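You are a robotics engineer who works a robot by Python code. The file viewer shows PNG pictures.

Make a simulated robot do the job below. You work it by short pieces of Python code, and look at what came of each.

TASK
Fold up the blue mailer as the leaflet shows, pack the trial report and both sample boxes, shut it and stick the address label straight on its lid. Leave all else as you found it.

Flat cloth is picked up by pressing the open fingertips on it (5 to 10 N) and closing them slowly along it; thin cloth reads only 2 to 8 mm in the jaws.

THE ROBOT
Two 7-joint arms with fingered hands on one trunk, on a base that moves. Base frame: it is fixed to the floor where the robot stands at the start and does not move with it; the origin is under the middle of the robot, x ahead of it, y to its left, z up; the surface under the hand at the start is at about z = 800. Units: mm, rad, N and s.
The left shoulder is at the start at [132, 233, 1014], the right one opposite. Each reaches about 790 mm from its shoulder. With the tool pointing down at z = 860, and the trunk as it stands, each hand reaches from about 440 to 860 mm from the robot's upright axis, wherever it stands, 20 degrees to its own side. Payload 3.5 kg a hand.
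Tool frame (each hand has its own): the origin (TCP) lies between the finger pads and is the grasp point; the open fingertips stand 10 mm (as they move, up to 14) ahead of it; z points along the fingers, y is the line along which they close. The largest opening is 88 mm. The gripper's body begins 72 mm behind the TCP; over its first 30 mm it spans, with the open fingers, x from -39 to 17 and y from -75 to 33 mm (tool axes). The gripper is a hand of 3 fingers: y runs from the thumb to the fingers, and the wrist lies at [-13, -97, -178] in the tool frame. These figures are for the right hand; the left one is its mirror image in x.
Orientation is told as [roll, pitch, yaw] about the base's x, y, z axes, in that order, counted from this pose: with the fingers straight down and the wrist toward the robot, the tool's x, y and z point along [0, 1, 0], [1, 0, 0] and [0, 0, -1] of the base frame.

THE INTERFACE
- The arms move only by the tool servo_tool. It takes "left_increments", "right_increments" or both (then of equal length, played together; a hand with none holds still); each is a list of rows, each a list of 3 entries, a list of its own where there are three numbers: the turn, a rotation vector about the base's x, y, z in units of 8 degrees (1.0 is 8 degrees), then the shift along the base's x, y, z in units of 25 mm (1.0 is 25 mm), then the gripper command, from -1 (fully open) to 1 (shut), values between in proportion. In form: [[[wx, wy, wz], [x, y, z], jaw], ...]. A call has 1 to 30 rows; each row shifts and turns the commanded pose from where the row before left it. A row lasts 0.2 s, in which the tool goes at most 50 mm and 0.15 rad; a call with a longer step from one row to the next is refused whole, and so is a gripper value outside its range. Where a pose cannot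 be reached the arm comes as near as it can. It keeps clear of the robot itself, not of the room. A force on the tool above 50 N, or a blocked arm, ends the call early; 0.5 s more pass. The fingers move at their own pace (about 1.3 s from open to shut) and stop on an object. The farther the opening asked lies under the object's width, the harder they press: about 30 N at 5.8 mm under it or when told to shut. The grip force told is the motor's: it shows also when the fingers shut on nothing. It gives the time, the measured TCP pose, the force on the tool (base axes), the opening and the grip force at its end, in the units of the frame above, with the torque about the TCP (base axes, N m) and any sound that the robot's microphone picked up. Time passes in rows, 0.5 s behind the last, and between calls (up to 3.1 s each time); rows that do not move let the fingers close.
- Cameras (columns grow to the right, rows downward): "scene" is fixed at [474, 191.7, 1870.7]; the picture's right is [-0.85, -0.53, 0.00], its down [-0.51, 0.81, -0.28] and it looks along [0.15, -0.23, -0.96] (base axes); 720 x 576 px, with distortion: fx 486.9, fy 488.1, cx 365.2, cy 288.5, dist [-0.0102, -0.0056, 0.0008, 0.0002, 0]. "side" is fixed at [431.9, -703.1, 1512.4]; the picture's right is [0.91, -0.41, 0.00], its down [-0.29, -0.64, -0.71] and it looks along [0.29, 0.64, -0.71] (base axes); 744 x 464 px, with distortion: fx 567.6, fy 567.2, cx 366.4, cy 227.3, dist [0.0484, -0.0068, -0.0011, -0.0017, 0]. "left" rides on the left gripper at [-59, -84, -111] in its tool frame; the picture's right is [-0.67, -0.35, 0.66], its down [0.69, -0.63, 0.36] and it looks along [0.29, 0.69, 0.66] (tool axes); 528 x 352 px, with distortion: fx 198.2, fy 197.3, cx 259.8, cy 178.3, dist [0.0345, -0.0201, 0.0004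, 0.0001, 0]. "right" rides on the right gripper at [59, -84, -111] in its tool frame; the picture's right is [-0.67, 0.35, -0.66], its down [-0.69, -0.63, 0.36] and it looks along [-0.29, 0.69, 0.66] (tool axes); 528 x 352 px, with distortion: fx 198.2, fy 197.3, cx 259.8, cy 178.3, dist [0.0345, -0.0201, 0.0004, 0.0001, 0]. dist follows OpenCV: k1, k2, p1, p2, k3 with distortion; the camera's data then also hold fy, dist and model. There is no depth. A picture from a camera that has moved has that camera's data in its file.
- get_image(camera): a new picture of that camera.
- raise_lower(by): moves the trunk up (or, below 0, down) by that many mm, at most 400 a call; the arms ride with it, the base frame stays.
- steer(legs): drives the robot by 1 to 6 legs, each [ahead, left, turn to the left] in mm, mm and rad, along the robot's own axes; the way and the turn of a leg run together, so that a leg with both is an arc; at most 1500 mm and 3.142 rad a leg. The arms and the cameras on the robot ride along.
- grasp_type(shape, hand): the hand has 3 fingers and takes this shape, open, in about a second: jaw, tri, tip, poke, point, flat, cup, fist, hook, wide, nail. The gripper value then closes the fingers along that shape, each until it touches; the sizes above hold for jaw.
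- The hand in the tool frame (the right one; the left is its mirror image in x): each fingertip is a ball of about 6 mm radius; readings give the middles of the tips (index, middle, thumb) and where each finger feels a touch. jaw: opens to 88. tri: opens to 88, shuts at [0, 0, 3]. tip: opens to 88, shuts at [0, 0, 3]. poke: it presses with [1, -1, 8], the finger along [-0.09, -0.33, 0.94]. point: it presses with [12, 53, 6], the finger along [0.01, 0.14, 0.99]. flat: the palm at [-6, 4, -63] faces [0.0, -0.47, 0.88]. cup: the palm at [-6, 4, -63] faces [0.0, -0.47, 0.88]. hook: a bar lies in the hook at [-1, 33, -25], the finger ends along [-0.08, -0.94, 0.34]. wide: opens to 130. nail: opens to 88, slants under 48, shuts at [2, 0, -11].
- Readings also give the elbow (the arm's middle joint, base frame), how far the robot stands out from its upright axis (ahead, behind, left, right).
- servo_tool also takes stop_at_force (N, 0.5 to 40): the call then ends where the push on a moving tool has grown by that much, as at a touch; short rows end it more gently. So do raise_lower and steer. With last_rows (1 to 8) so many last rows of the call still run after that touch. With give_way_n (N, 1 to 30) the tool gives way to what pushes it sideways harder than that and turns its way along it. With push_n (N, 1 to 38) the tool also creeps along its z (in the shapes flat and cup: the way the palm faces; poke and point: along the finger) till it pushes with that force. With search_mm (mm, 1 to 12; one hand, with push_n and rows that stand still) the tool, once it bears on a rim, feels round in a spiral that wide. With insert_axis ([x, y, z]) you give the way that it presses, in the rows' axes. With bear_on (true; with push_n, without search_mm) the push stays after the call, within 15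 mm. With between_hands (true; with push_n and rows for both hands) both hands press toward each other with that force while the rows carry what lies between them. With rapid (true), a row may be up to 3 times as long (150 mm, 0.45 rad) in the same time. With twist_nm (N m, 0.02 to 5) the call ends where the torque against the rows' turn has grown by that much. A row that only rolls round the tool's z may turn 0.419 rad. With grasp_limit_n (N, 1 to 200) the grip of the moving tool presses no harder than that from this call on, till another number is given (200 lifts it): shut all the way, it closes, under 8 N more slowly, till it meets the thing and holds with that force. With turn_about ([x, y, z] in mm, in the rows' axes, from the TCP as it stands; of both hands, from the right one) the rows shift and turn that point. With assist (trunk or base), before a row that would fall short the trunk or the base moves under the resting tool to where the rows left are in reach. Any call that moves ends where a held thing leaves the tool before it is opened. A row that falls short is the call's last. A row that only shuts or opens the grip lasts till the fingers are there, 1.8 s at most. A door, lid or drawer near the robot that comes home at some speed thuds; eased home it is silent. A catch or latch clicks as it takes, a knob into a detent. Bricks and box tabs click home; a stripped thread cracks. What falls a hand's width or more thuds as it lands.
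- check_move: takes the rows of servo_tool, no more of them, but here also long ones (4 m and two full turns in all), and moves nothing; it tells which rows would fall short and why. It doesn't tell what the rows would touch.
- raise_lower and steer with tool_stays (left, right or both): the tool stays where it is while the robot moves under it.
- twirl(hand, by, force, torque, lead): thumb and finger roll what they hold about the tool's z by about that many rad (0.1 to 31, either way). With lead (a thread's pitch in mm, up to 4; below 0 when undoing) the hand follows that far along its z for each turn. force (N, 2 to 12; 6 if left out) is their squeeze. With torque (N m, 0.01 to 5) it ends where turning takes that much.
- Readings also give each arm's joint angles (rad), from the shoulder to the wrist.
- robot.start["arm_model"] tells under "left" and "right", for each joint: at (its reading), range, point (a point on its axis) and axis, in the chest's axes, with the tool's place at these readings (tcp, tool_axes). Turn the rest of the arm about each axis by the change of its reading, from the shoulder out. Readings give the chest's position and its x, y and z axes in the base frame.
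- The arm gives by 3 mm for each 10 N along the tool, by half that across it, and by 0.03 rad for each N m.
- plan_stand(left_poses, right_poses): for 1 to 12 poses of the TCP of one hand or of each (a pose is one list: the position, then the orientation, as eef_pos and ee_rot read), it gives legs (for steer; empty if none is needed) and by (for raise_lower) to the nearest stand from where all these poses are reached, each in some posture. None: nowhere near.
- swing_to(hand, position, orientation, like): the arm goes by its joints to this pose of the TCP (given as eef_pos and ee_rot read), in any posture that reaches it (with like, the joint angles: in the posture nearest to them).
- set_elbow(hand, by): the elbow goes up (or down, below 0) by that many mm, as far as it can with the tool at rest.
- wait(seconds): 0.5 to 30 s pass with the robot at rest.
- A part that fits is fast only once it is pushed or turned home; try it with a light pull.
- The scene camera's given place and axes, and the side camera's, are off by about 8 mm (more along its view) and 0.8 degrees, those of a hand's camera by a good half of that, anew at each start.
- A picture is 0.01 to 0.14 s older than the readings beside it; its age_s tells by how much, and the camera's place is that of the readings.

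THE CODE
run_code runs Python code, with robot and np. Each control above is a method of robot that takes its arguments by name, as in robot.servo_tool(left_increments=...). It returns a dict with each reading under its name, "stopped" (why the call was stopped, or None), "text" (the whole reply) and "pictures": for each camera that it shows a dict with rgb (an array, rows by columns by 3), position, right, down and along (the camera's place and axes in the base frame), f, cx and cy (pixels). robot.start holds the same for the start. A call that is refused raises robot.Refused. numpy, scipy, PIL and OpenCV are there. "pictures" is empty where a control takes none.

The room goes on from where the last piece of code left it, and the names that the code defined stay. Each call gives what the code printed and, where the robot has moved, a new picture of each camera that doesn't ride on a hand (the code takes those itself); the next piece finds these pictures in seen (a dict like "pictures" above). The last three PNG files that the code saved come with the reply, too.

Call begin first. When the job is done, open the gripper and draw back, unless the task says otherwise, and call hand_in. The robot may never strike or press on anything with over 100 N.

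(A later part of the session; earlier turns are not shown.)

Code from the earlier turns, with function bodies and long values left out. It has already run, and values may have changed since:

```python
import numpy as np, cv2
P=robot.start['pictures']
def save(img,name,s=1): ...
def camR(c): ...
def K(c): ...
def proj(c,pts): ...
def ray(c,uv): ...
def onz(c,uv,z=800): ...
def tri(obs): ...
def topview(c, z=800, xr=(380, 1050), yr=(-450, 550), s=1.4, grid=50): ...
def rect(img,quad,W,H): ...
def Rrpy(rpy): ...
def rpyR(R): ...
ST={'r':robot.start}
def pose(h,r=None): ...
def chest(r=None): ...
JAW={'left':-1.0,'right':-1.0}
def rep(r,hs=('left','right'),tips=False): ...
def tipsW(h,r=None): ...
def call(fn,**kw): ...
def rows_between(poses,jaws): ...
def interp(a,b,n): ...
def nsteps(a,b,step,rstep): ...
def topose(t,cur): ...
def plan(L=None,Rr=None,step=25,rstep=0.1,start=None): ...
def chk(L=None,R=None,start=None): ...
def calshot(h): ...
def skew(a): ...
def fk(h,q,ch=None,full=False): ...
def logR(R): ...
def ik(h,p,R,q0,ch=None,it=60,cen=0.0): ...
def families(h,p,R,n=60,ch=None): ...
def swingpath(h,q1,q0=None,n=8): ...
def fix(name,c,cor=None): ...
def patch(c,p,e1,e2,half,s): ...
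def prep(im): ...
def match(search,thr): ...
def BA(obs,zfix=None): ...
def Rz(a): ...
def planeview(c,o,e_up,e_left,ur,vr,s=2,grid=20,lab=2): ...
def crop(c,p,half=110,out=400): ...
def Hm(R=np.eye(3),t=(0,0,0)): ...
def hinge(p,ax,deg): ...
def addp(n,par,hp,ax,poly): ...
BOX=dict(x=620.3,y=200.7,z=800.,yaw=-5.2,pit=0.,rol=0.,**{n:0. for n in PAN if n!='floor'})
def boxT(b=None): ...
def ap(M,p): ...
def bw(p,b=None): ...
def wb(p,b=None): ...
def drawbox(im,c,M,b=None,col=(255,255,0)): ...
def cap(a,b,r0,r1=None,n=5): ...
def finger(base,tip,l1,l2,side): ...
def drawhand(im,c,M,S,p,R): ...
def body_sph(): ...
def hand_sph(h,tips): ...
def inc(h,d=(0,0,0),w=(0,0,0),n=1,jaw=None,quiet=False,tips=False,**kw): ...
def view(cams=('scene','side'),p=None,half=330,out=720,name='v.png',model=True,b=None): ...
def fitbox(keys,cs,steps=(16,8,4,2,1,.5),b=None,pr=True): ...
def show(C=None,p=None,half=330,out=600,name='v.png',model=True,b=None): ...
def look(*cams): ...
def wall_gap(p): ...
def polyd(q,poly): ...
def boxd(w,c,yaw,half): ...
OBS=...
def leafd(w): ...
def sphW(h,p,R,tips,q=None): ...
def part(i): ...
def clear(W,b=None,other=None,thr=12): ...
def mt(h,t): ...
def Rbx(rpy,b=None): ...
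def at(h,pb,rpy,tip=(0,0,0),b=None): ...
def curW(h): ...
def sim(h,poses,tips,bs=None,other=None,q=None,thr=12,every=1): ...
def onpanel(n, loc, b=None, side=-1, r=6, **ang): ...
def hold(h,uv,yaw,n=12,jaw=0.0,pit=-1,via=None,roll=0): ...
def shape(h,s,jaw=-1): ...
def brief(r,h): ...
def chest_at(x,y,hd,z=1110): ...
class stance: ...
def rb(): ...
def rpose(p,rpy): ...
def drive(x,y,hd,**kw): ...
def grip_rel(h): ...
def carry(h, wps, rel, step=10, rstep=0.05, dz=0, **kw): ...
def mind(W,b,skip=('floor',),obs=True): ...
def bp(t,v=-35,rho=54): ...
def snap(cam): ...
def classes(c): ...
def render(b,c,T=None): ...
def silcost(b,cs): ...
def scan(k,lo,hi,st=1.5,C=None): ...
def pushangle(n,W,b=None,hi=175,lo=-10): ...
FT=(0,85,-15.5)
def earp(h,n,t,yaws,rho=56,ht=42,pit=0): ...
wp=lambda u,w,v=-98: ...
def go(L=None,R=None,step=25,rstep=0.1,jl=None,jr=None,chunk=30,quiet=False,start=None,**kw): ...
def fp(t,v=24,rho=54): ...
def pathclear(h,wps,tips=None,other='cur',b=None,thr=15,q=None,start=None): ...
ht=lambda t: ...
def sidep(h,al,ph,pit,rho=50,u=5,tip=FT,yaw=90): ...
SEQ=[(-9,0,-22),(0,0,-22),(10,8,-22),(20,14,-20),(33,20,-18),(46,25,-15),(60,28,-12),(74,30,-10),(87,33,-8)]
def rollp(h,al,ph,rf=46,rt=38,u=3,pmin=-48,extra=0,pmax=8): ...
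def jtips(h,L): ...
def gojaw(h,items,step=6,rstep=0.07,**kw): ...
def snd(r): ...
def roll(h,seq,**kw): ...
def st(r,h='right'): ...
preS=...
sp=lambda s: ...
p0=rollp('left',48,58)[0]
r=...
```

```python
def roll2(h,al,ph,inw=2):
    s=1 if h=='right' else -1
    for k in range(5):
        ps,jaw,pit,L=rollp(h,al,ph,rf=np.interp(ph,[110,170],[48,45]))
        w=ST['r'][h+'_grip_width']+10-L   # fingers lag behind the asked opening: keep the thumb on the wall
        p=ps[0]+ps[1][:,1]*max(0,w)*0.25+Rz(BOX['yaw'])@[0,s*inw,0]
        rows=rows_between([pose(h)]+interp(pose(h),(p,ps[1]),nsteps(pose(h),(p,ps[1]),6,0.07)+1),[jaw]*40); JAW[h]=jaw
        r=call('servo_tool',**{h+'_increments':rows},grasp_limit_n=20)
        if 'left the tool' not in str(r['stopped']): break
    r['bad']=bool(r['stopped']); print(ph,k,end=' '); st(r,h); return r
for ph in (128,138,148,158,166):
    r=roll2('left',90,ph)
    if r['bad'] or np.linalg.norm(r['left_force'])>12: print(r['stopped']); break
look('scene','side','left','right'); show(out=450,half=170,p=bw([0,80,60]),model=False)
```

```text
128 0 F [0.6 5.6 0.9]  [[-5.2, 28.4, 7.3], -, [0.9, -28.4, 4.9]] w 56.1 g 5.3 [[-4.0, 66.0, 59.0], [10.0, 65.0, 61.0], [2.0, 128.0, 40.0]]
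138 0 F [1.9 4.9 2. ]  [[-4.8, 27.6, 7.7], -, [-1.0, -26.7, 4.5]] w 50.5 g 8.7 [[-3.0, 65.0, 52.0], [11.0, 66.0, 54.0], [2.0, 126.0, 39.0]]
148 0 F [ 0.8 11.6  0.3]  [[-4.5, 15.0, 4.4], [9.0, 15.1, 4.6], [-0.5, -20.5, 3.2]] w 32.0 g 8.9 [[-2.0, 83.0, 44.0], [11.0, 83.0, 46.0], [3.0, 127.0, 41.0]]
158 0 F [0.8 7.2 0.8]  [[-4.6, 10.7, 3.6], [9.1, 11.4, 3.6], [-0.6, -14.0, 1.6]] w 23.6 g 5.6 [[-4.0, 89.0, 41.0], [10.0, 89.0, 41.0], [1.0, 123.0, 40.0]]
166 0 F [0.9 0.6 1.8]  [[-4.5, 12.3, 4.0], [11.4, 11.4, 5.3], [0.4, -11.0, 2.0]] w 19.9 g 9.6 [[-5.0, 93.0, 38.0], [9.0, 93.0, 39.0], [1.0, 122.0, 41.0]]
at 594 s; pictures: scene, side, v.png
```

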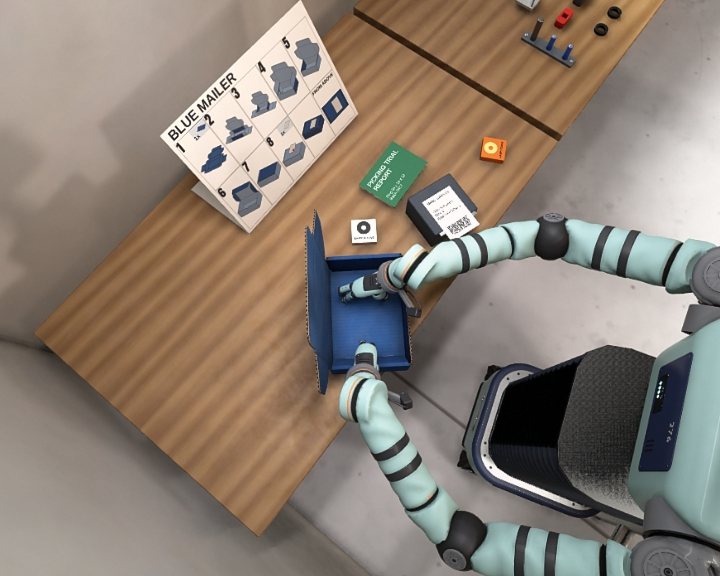

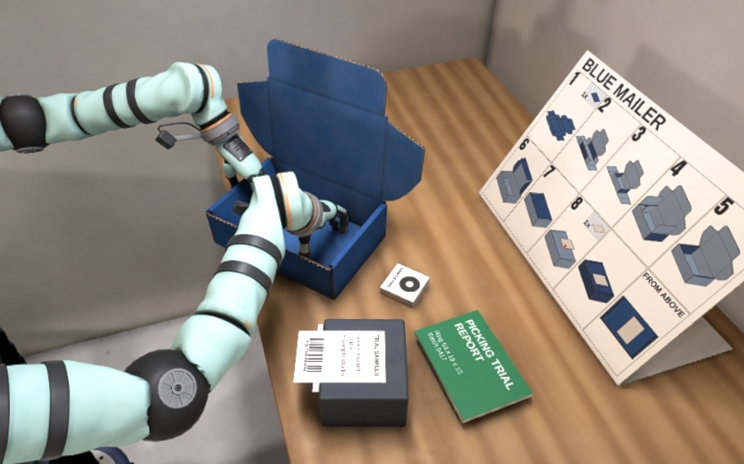

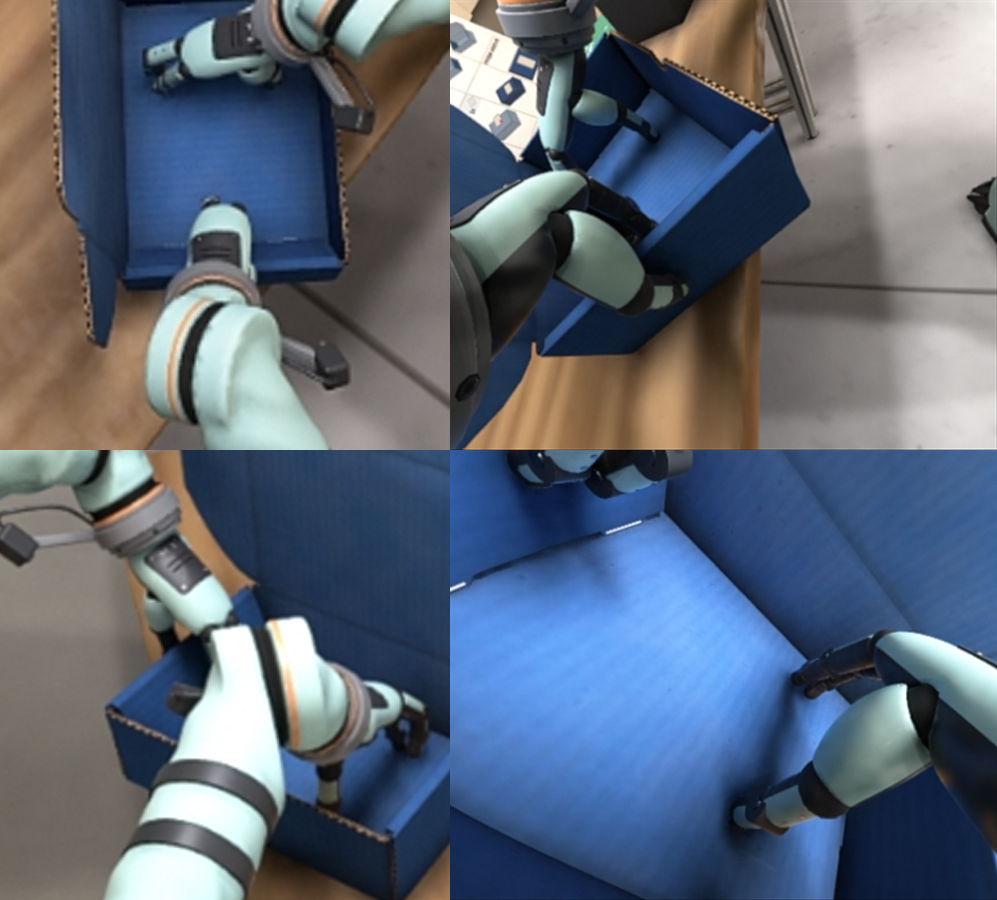

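```python
fitbox(['x','y','yaw'],ST['C'],steps=(4,2,1,.5))
r=inc('left',n=2,jaw=0.35,quiet=True); st(r,'left')
r=go(L=at('left',(3,116,33),(0,8,-90)),step=3,quiet=True,stop_at_force=6); st(r,'left')
r=inc('left',n=3,jaw=1,grasp_limit_n=40,quiet=True); st(r,'left')
r=call('wait',seconds=1); st(r,'left')
look('scene','side','left','right'); show(out=450,half=170,p=bw([0,80,60]),model=False)
```

```text
{'x': 605.3, 'y': -17.7, 'z': 800.0, 'yaw': 35.8, 'F': 85.5, 'B': 85.5, 'lid': 1.5, 'eFl': 89.5, 'eBl': 90.0, 'Sl': 90.0, 'Pl': 83.0, 'Il': 83.0, 'eFr': 88.5, 'eBr': 90.0, 'Sr': 89.0, 'Pr': 90.0, 'Ir': 90.0}
F [ 0.4 -0.8  0.8]  [[-5.2, 16.4, 4.5], -, -] w 29.6 g 0.1 [[-5.0, 92.0, 38.0], [11.0, 91.0, 39.0], [-0.0, 131.0, 40.0]]
F [-1.8 -4.4  5.2]  [[-4.4, 16.6, 5.1], [9.7, 15.5, 5.0], -] w 29.2 g 0.1 [[-2.0, 94.0, 29.0], [12.0, 94.0, 30.0], [3.0, 133.0, 34.0]]
F [-0.1  9.4  0.5]  [[-1.1, 6.3, 0.7], -, [0.0, -4.9, -0.6]] w 17.3 g 29.6 [[3.0, 110.0, 30.0], [13.0, 108.0, 29.0], [5.0, 126.0, 32.0]]
F [ 1.4 10.5  1.6]  [[-3.8, 6.4, 2.2], [9.1, 6.5, 1.8], [0.2, -4.3, -0.1]] w 13.4 g 29.9 [[1.0, 110.0, 29.0], [14.0, 108.0, 31.0], [5.0, 124.0, 32.0]]
at 599 s; pictures: scene, side, v.png
```

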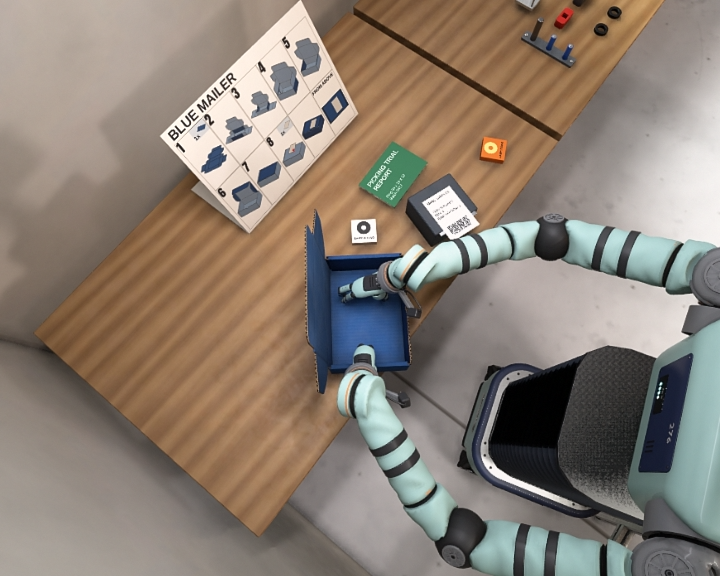

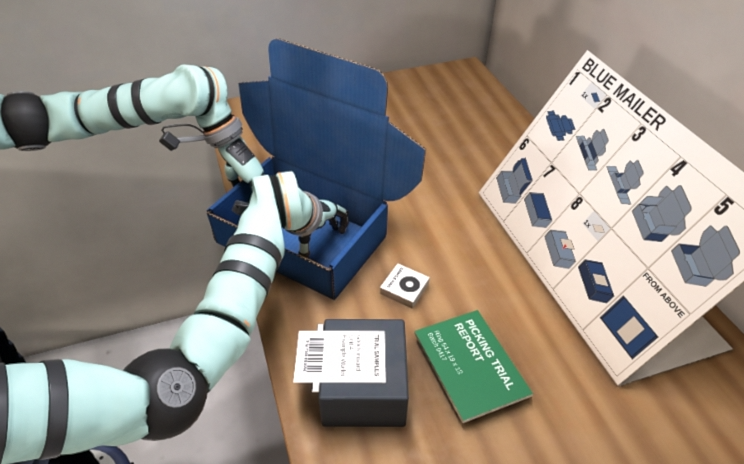

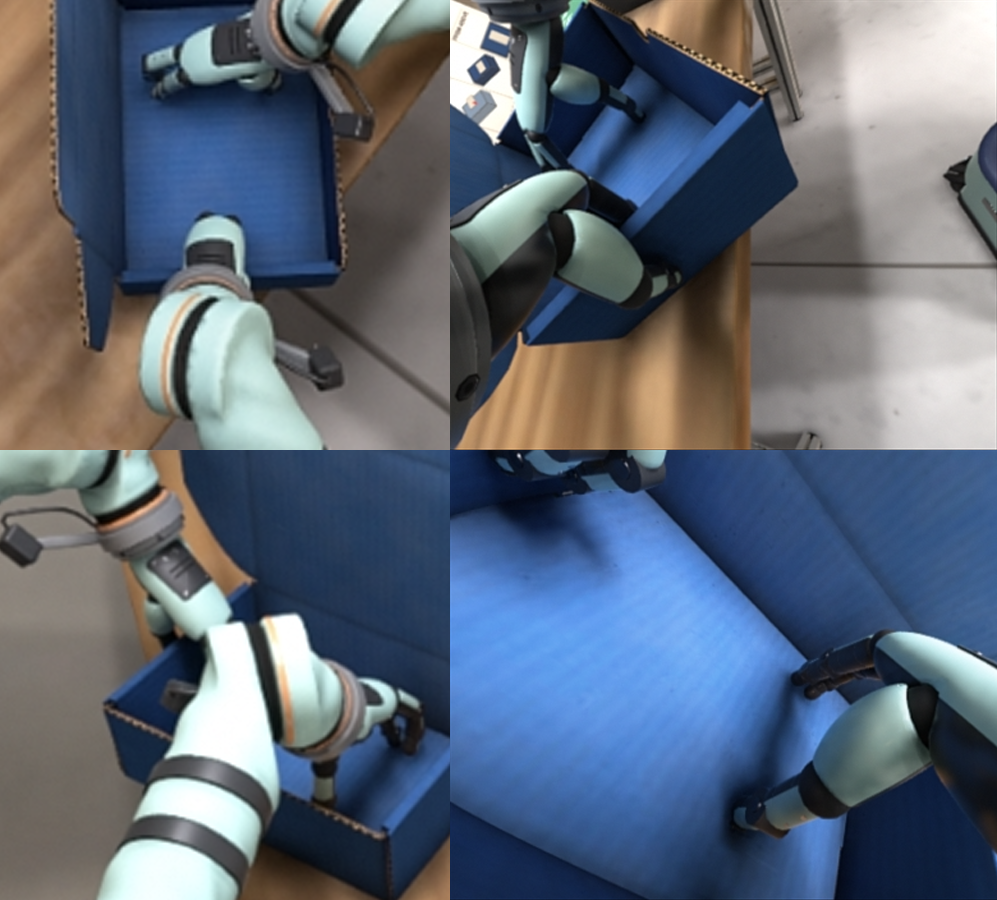

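```python
for k in range(4):
    r=inc('left',Rz(BOX['yaw'])@[0,1.5,0.3],n=2,quiet=True); st(r,'left')
    if 'click' in r['text']: break
print([l for l in r['text'].split('\n') if 'heard' in l])
look('scene','side','left','right'); show(out=450,half=170,p=bw([0,80,60]),model=False)
```

```text
F [3.8 5.6 1.8]  [[-6.7, 7.4, 2.4], [7.7, 7.2, 0.0], [-0.2, -3.0, 0.3]] w 13.0 g 29.9 [[-2.0, 110.0, 28.0], [12.0, 109.0, 29.0], [4.0, 125.0, 31.0]]
F [4.9 2.3 2.1]  [[-6.0, 8.3, 1.4], [8.1, 6.8, 0.1], [0.3, -1.8, 0.5]] w 13.1 g 30.0 [[-1.0, 110.0, 28.0], [12.0, 109.0, 29.0], [5.0, 125.0, 32.0]]
F [ 4.9  0.9 -0.3]  [[-5.4, 7.8, 1.9], [11.3, 7.4, 1.6], [-0.1, -1.9, 0.4]] w 12.8 g 30.0 [[-2.0, 110.0, 29.0], [14.0, 109.0, 31.0], [4.0, 125.0, 32.0]]
F [ 2.9  0.  -0.3]  [[-5.7, 7.9, 2.0], [11.1, 8.4, 2.2], [0.5, -1.9, -0.3]] w 12.8 g 30.0 [[-1.0, 109.0, 29.0], [14.0, 108.0, 31.0], [5.0, 125.0, 33.0]]
[]
at 602 s; pictures: scene, side, v.png
```

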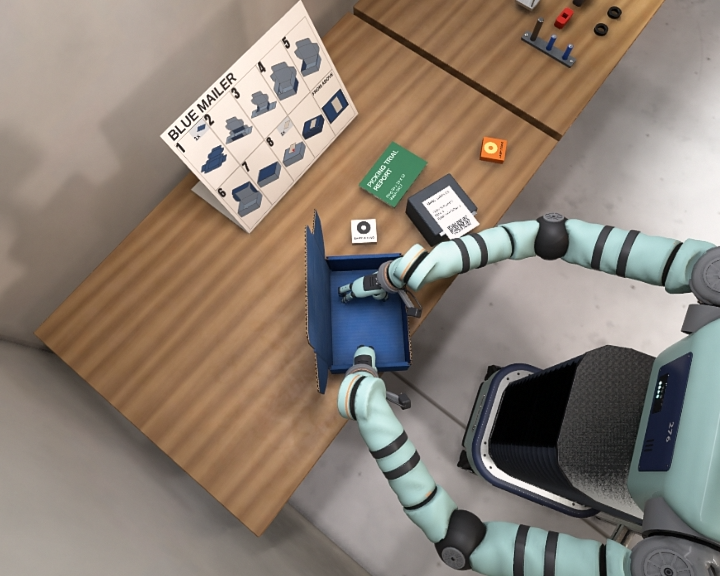

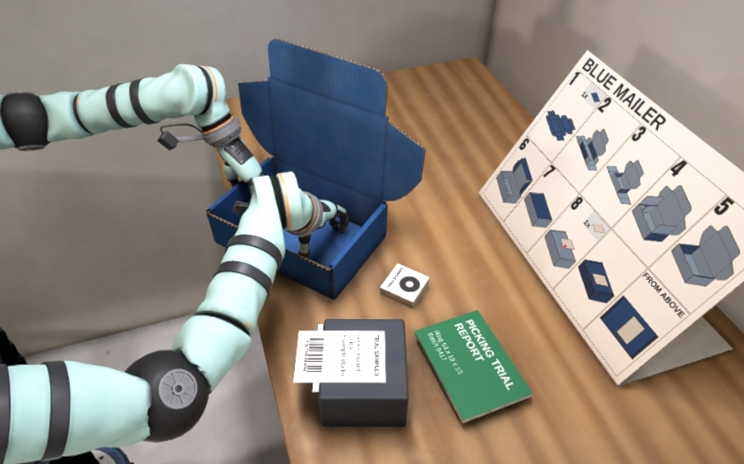

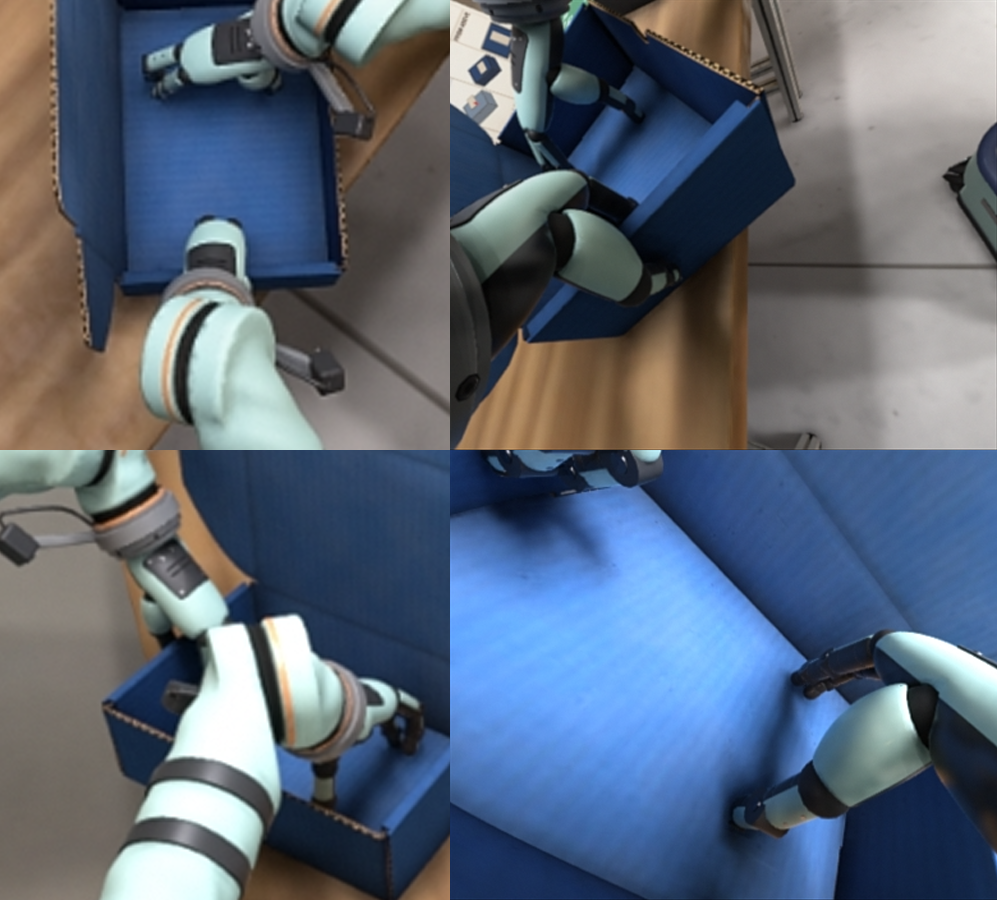

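```python
r=inc('left',n=2,jaw=0.2,quiet=True); st(r,'left')
r=inc('left',(0,0,95),n=5,quiet=True); snd(r)
r=inc('right',(0,0,22),n=2,quiet=True); snd(r)
r=go(R=at('right',(0,-20,60),(-12,-8,20)),quiet=True)
BOX.update(Sl=90,Pl=90,Il=90)
look('scene','side','left','right'); fitbox(['x','y','yaw','B','F','Sl','Sr'],ST['C'],steps=(1,.5))
C=ST['C']; save(np.hstack([cv2.resize(C['right']['rgb'][:200,:330],None,fx=3,fy=3,interpolation=cv2.INTER_CUBIC),crop(C['scene'],bw([0,0,30]),150,600)[0]]),'v.png')
```

```text
F [ 0.  -0.6 -0.2]  w 34.4 g 0.0 [[-2.0, 98.0, 26.0], [13.0, 97.0, 27.0], [4.0, 145.0, 33.0]]
  >> heard: click, click
{'x': 605.3, 'y': -18.2, 'z': 800.0, 'yaw': 35.8, 'F': 85.5, 'B': 85.5, 'lid': 1.5, 'eFl': 89.5, 'eBl': 90.0, 'Sl': 89.0, 'Pl': 90.0, 'Il': 90.0, 'eFr': 88.5, 'eBr': 90.0, 'Sr': 90.5, 'Pr': 90.0, 'Ir': 90.0}
at 608 s; pictures: scene, side, v.png
```

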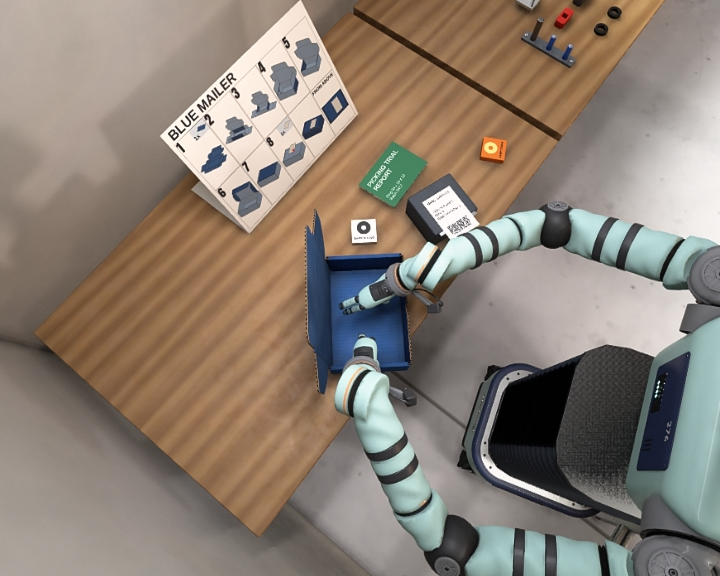

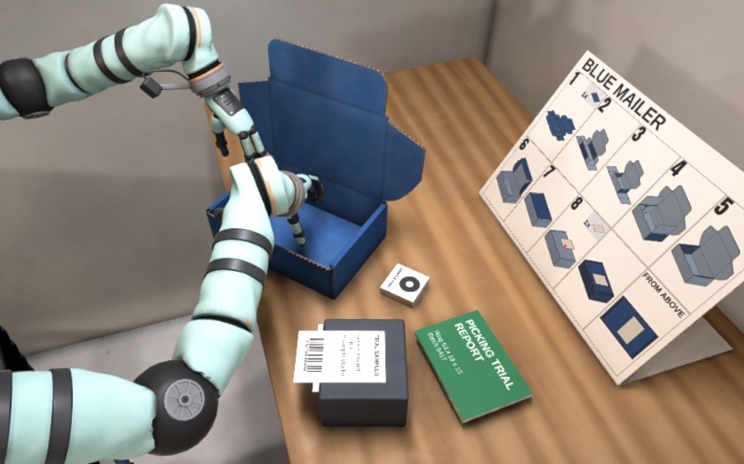

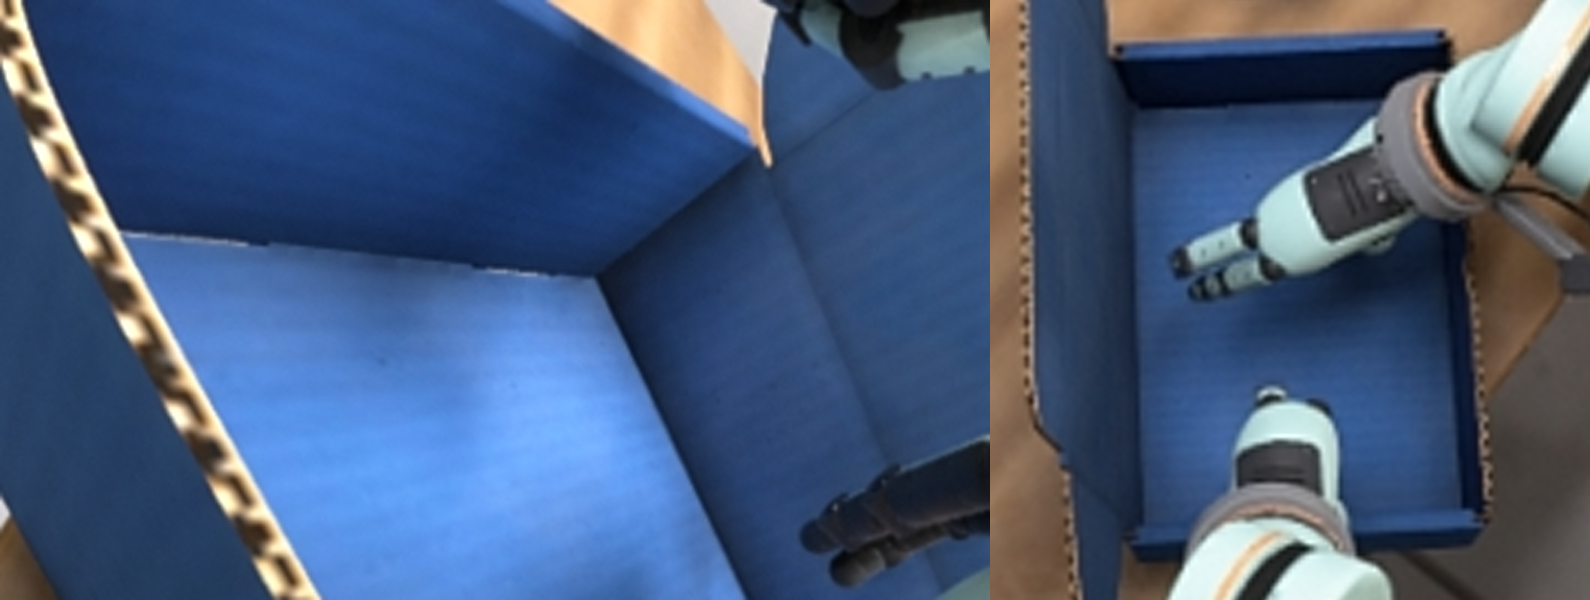

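```python
go(R=[at('right',(-10,-30,135),(0,0,5)),((560,-190,1000),(0,10,20))],quiet=True)
ps=[at('left',(-10,200,170),(0,0,-70)),((480,200,1030),(0,0,-20))]
pathclear('left',ps); go(L=ps)
drive(40,-190,0)
go(R=((700,-400,960),(0,15,0)),jr=-1); A1=snap('right')
go(R=((640,-330,960),(0,5,15))); A2=snap('right')
go(R=((600,-560,960),(0,15,-10))); A3=snap('right')
A0=snap('scene'); A4=snap('side')
save(np.vstack([np.hstack([A1['rgb'],A2['rgb']]),np.hstack([A3['rgb'],A4['rgb'][112:,216:]])]),'v.png',1.5)
```

```text
left path: {} joint (0.7, 4)  gap 184
L [ 477.5  199.9 1029.2] [ -0.1  -0.4 -19.9] F [-0.2 -0.2  0.7] w 34.4 g 0.0 elb [ 175.  374. 1060.] gap 186
[36.7, -183.1, 0.002] [639.0, 258.0, 516.0, 485.0]
L [ 601.8   29.1 1031.1] [ -0.2  -0.5 -30.8] F [-0.3 -0.7  0.7] w 34.4 g 0.0 elb [ 340.  257. 1062.] gap 295
R [ 607.7 -368.2 1001.7] [ 0.1 10.1  9.1] F [-1.1 -0.1 -0.2] w 77.8 g 0.1 elb [ 372. -592. 1079.] 
R [ 701.4 -399.4  960.7] [ 0.  15.4  0. ] F [-0.1 -0.2 -0.1] w 82.7 g 0.1 elb [ 402. -533. 1077.] 
R [ 638.4 -331.3  959. ] [-0.2  4.4 14.9] F [-0.7 -0.6 -0.4] w 82.7 g 0.1 elb [ 380. -567. 1043.] 
R [ 601.1 -559.   959.2] [ 0.2 15.6 -9.7] F [-0.1  0.4 -0.5] w 82.7 g 0.2 elb [ 293. -668. 1078.]
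at 621 s; pictures: scene, side, v.png
```

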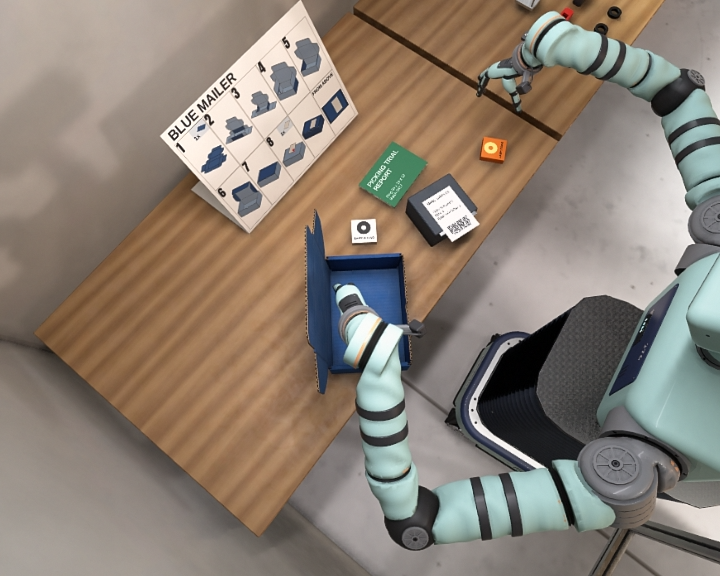

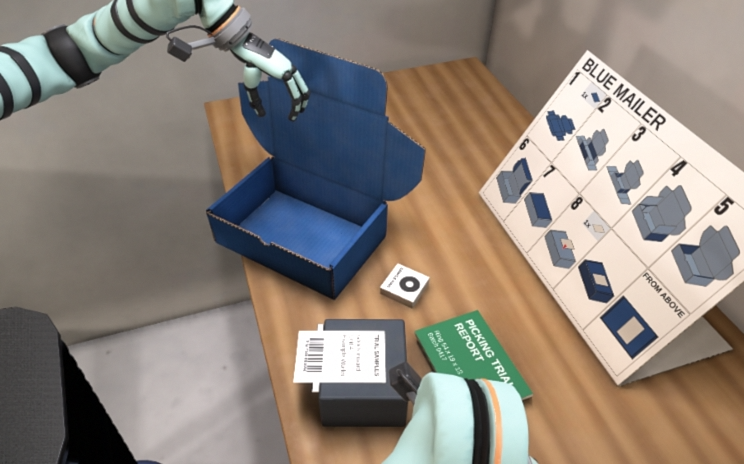

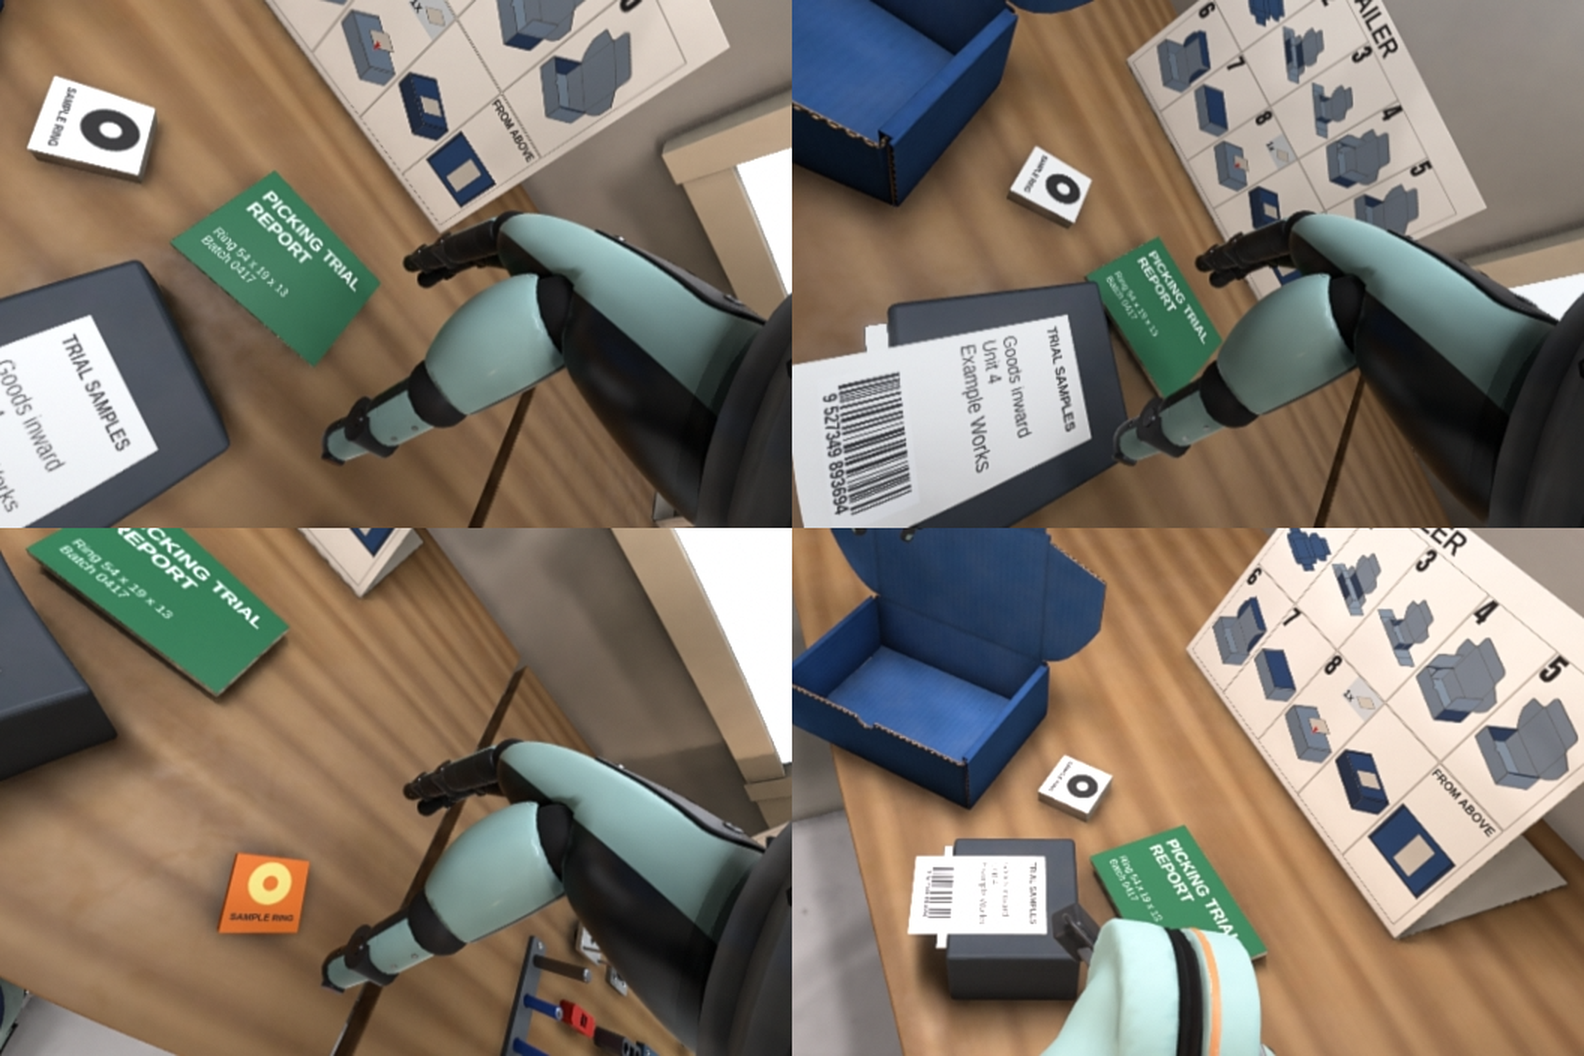

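```python
go(L=[((500,90,1030),(0,0,-25)),rpose((470,330,1040),(0,0,-10))])
Ss=fix('scene',P['scene']); Dd=fix('side',P['side'])
f=lambda x,y:(x/1.5,y/1.5)
for n,ob in dict(fl=[(A1,f(170,243)),(A3,f(27,551-528)),(Dd,(415,331.5))],fr=[(A1,f(315,367)),(A3,f(219,693-528)),(Dd,(463,421)),(Ss,(394,208))],bl=[(A1,f(275,171)),(A2,f(1154-792,237)),(Dd,(478,310.5))],br=[(A3,f(289,631-528)),(Dd,(532,395)),(Ss,(393,142))]).items():
    p,e=tri(ob); print(n,p.round(1),np.round(e,1))
ps=[((700,-540,900),(0,0,30)),((690,-520,850),(0,-25,45))]
OBS['orange']=(np.array([567,-540,811.]),20,np.array([30,30,12.])); OBS['report']=(np.array([741,-350,810.]),-2,np.array([53,75,10.]))
o=pathclear('right',ps)
if not o:
    go(R=ps); A5=snap('right'); save(A5['rgb'],'v.png',2.5)
```

```text
L [ 505.5  147.9 1037.7] [-0.1  0.1 -9.9] F [-1.  -0.3 -0.2] w 34.4 g 0.0 elb [ 202.  344. 1108.] gap 214
fl [ 690.8 -278.5  818.5] [0.5 1.5 1.7]
fr [ 717.  -393.8  716.3] [67.  16.7 10.1 67.6]
bl [ 798.2 -279.8  813. ] [1.7 1.7 2. ]
br [ 788.9 -428.7  815.2] [1.8 2.1 0.8]
right path: {} joint (0.93, 4)  
R [ 690.1 -520.3  850.9] [ -0.1 -25.2  44.9] F [ 0.9  0.7 -0.5] w 82.7 g 0.1 elb [ 302. -601.  941.]
at 626 s; pictures: scene, side, v.png
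```

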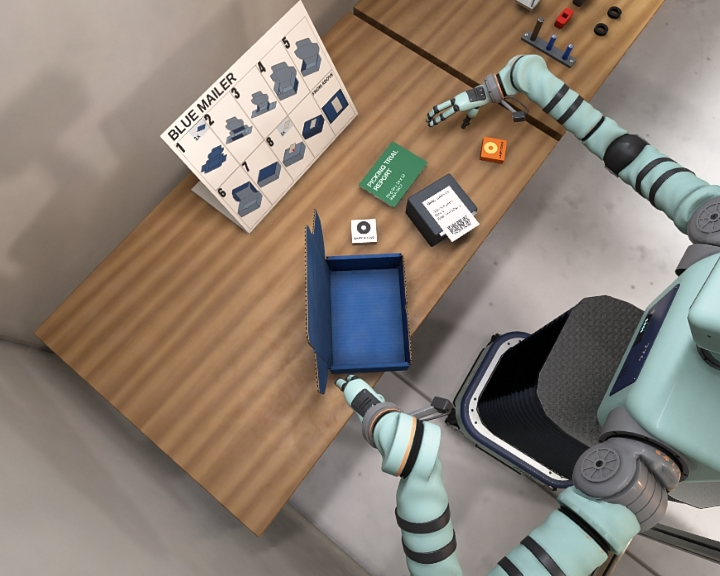

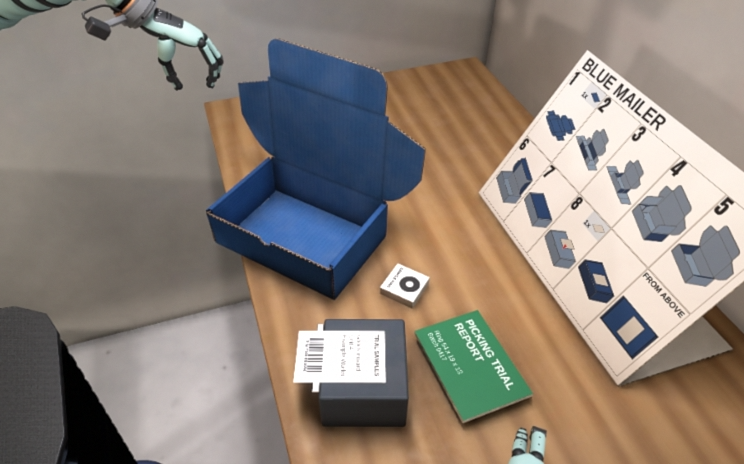

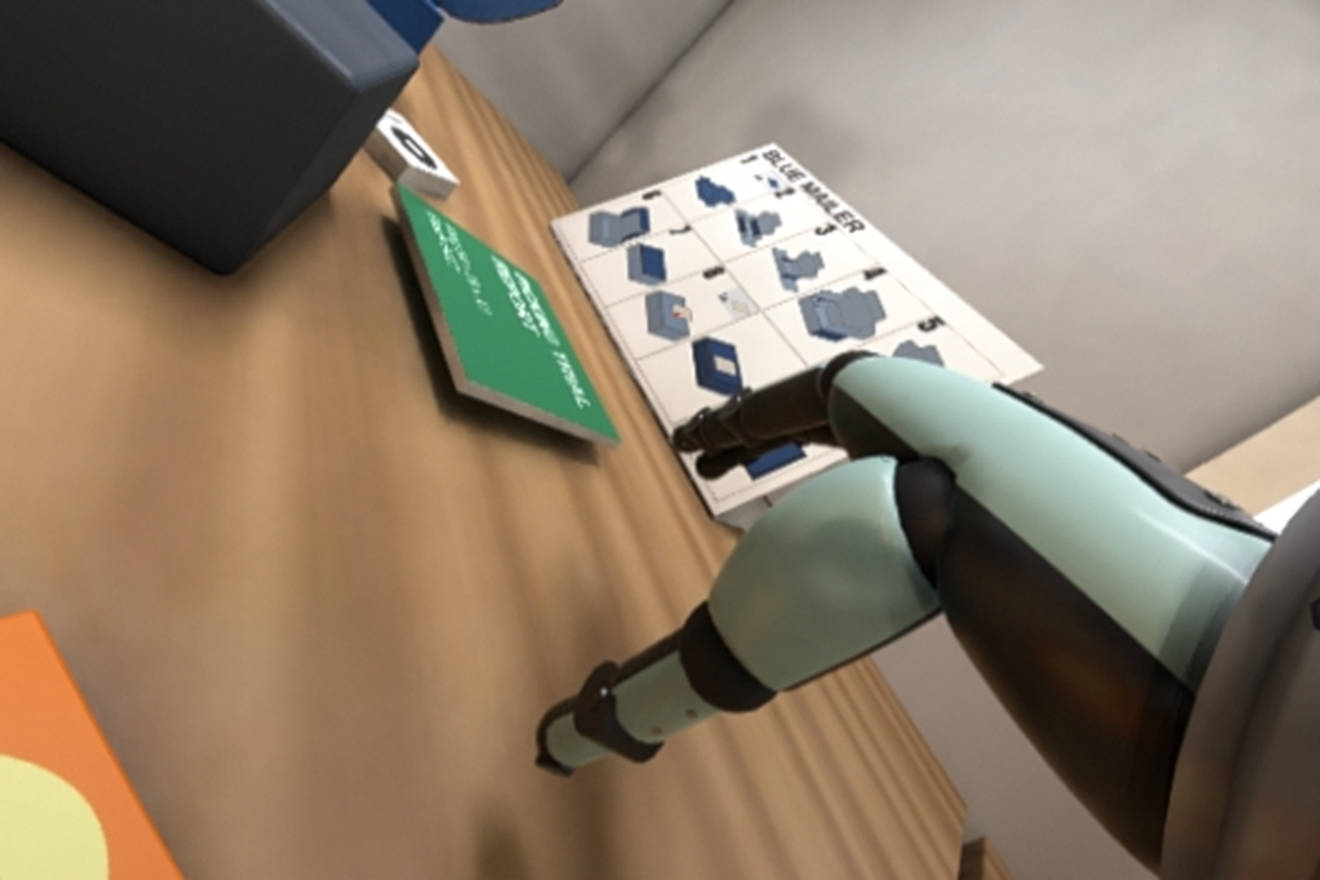

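```python
g=lambda x,y:(x/2.5,y/2.5)
RC={}
for n,ob in dict(fl=[(A1,f(170,243)),(A3,f(27,551-528)),(Dd,(415,331.5)),(A5,g(397,182))],fr=[(A1,f(315,367)),(A3,f(219,693-528)),(Dd,(463,421)),(A5,g(469,381))],bl=[(A1,f(275,171)),(A2,f(1154-792,237)),(Dd,(478,310.5)),(Ss,(359.5,185))],br=[(A3,f(289,631-528)),(Dd,(532,395)),(Ss,(393,142)),(A5,g(620,441))]).items():
    p,e=tri(ob); RC[n]=p; print(n,p.round(1),np.round(e,1))
d=ray(A5,[g(457,393)])[0]; t=((RC['fr']-A5['position'])[:2]@d[:2])/(d[:2]@d[:2]); print('under edge',(A5['position']+t*d).round(1))
go(R=[((700,-500,930),(0,-5,20)),((742,-352,930),(0,0,-2))])
r=shape('right','wide')
for j in(-1,-0.8,-0.62,-0.5,-1):
    r=inc('right',n=3,jaw=j,quiet=True); print(j,r['right_grip_width'],r['right_fingertips'])
c=snap('scene'); c2=snap('right')
save(np.hstack([topview(A0,819,xr=(660,830),yr=(-450,-250),s=3,grid=20),topview(c2,819,xr=(660,830),yr=(-450,-250),s=3,grid=20)]),'v.png')
```

```text
fl [ 690.9 -278.5  818.4] [0.5 1.5 1.6 0.4]
fr [ 686.  -425.8  819.1] [1.1 0.1 1.7 1.1]
bl [ 794.5 -281.3  817.5] [1.8 2.6 2.3 1.9]
br [ 788.4 -428.9  817. ] [2.4 1.6 1.5 1.6]
under edge [ 686.2 -426.   810.4]
R [ 744.5 -351.   929.9] [ 0.3 -0.2 -2. ] F [ 0.3 -0.1  0.1] w 82.7 g 0.1 elb [ 404. -499. 1032.] 
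-1 128.7 [[4.2, 70.2, -12.3], [-8.8, 72.0, -11.0], [0.7, -69.9, -13.5]]
-0.8 116.7 [[4.7, 61.1, -4.6], [-9.2, 62.0, -4.7], [-0.1, -60.2, -4.7]]
-0.62 103.8 [[4.5, 58.6, -3.5], [-8.4, 58.9, -1.8], [0.1, -59.4, -3.2]]
-0.5 98.4 [[5.4, 54.1, -0.5], [-9.1, 54.3, 0.8], [0.8, -55.0, -2.1]]
-1 129.4 [[5.3, 69.9, -12.6], [-9.1, 71.1, -11.4], [-0.3, -70.6, -13.8]]
at 638 s; pictures: scene, side, v.png
```

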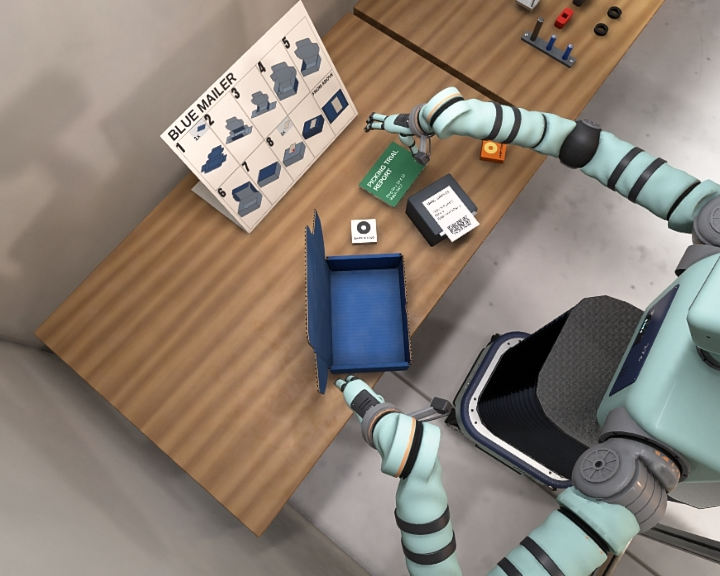

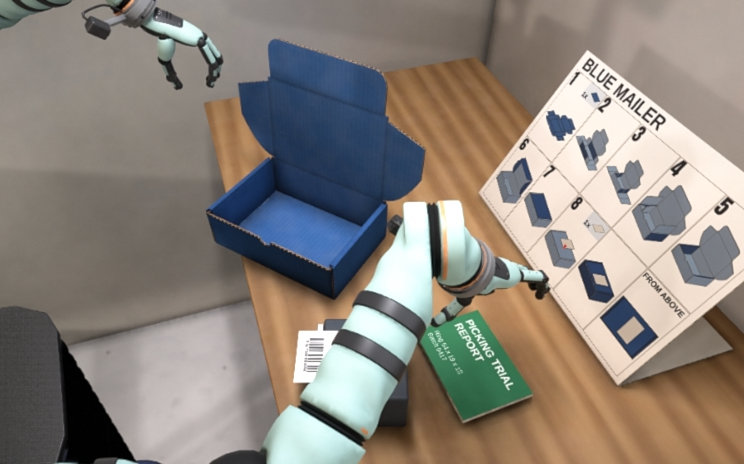

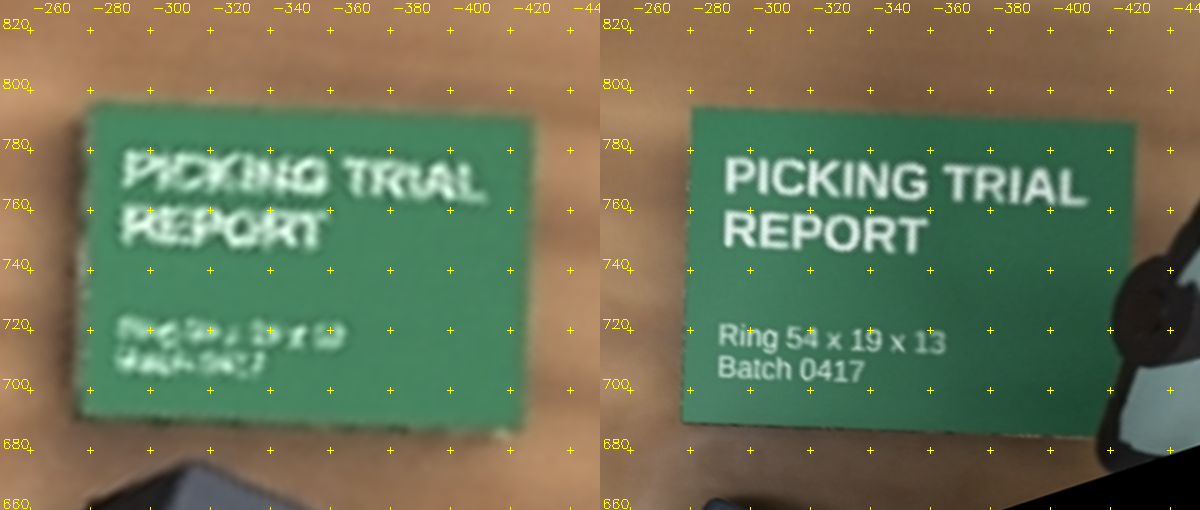

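```python
JAW['right']=-0.9
ps=[((739.5,-351.5,860),(0,0,-2.1)),((739.5,-351.5,810.8),(0,0,-2.1))]
del OBS['report']; pathclear('right',ps,tips=[[5,66,-9],[-9,67,-8],[0,-66,-9]],thr=25)
go(R=ps[0],quiet=True); r=go(R=ps[1],step=8,stop_at_force=4)
if not r['bad']:
    r=go(R=ps[1],quiet=True); r=inc('right',n=3,jaw=0.2,grasp_limit_n=16,tips=True)
    r=inc('right',(0,0,24),n=4,tips=True)
    c=snap('side'); c2=snap('right'); save(np.hstack([crop(c,[740,-350,840],130,528)[0],cv2.resize(c2['rgb'],None,fx=1.5,fy=1.5)]),'v.png')
```

```text
right path: {'disp': (25, 'thumb', '5/9'), 'table': (13, 'mid', '9/9')} joint (0.93, 2)  
R [ 737.5 -349.9  810.3] [ 0.1  0.2 -1.9] F [ 0.3 -0.3  0.4] w 122.6 g 0.0 elb [ 387. -494.  978.] 
R [ 740.7 -351.9  813.2] [ 0.1 -0.2 -2.6] F [-1.6 -0.1  6. ] w 100.8 g 8.0 elb [ 387. -492.  980.] 
   tips [[796.8, -349.9, 813.3], [794.7, -363.1, 813.2], [680.5, -349.2, 817.4]]
  > right_touch: [[5.2, 48.5, -4.9], [-8.8, 48.9, -0.2], [0.1, -56.7, -4.6]]
R [ 741.6 -354.1  833.7] [-0.1  0.1 -2.5] F [ 1.  -1.2 -1. ] w 96.8 g 15.7 elb [ 388. -496.  988.] 
   tips [[794.3, -350.7, 833.2], [794.1, -366.0, 831.6], [681.5, -351.5, 838.2]]
  > right_touch: [[5.0, 48.7, -0.3], [-9.4, 48.3, 0.6], [0.1, -56.2, -2.6]]
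at 645 s; pictures: scene, side, v.png
```

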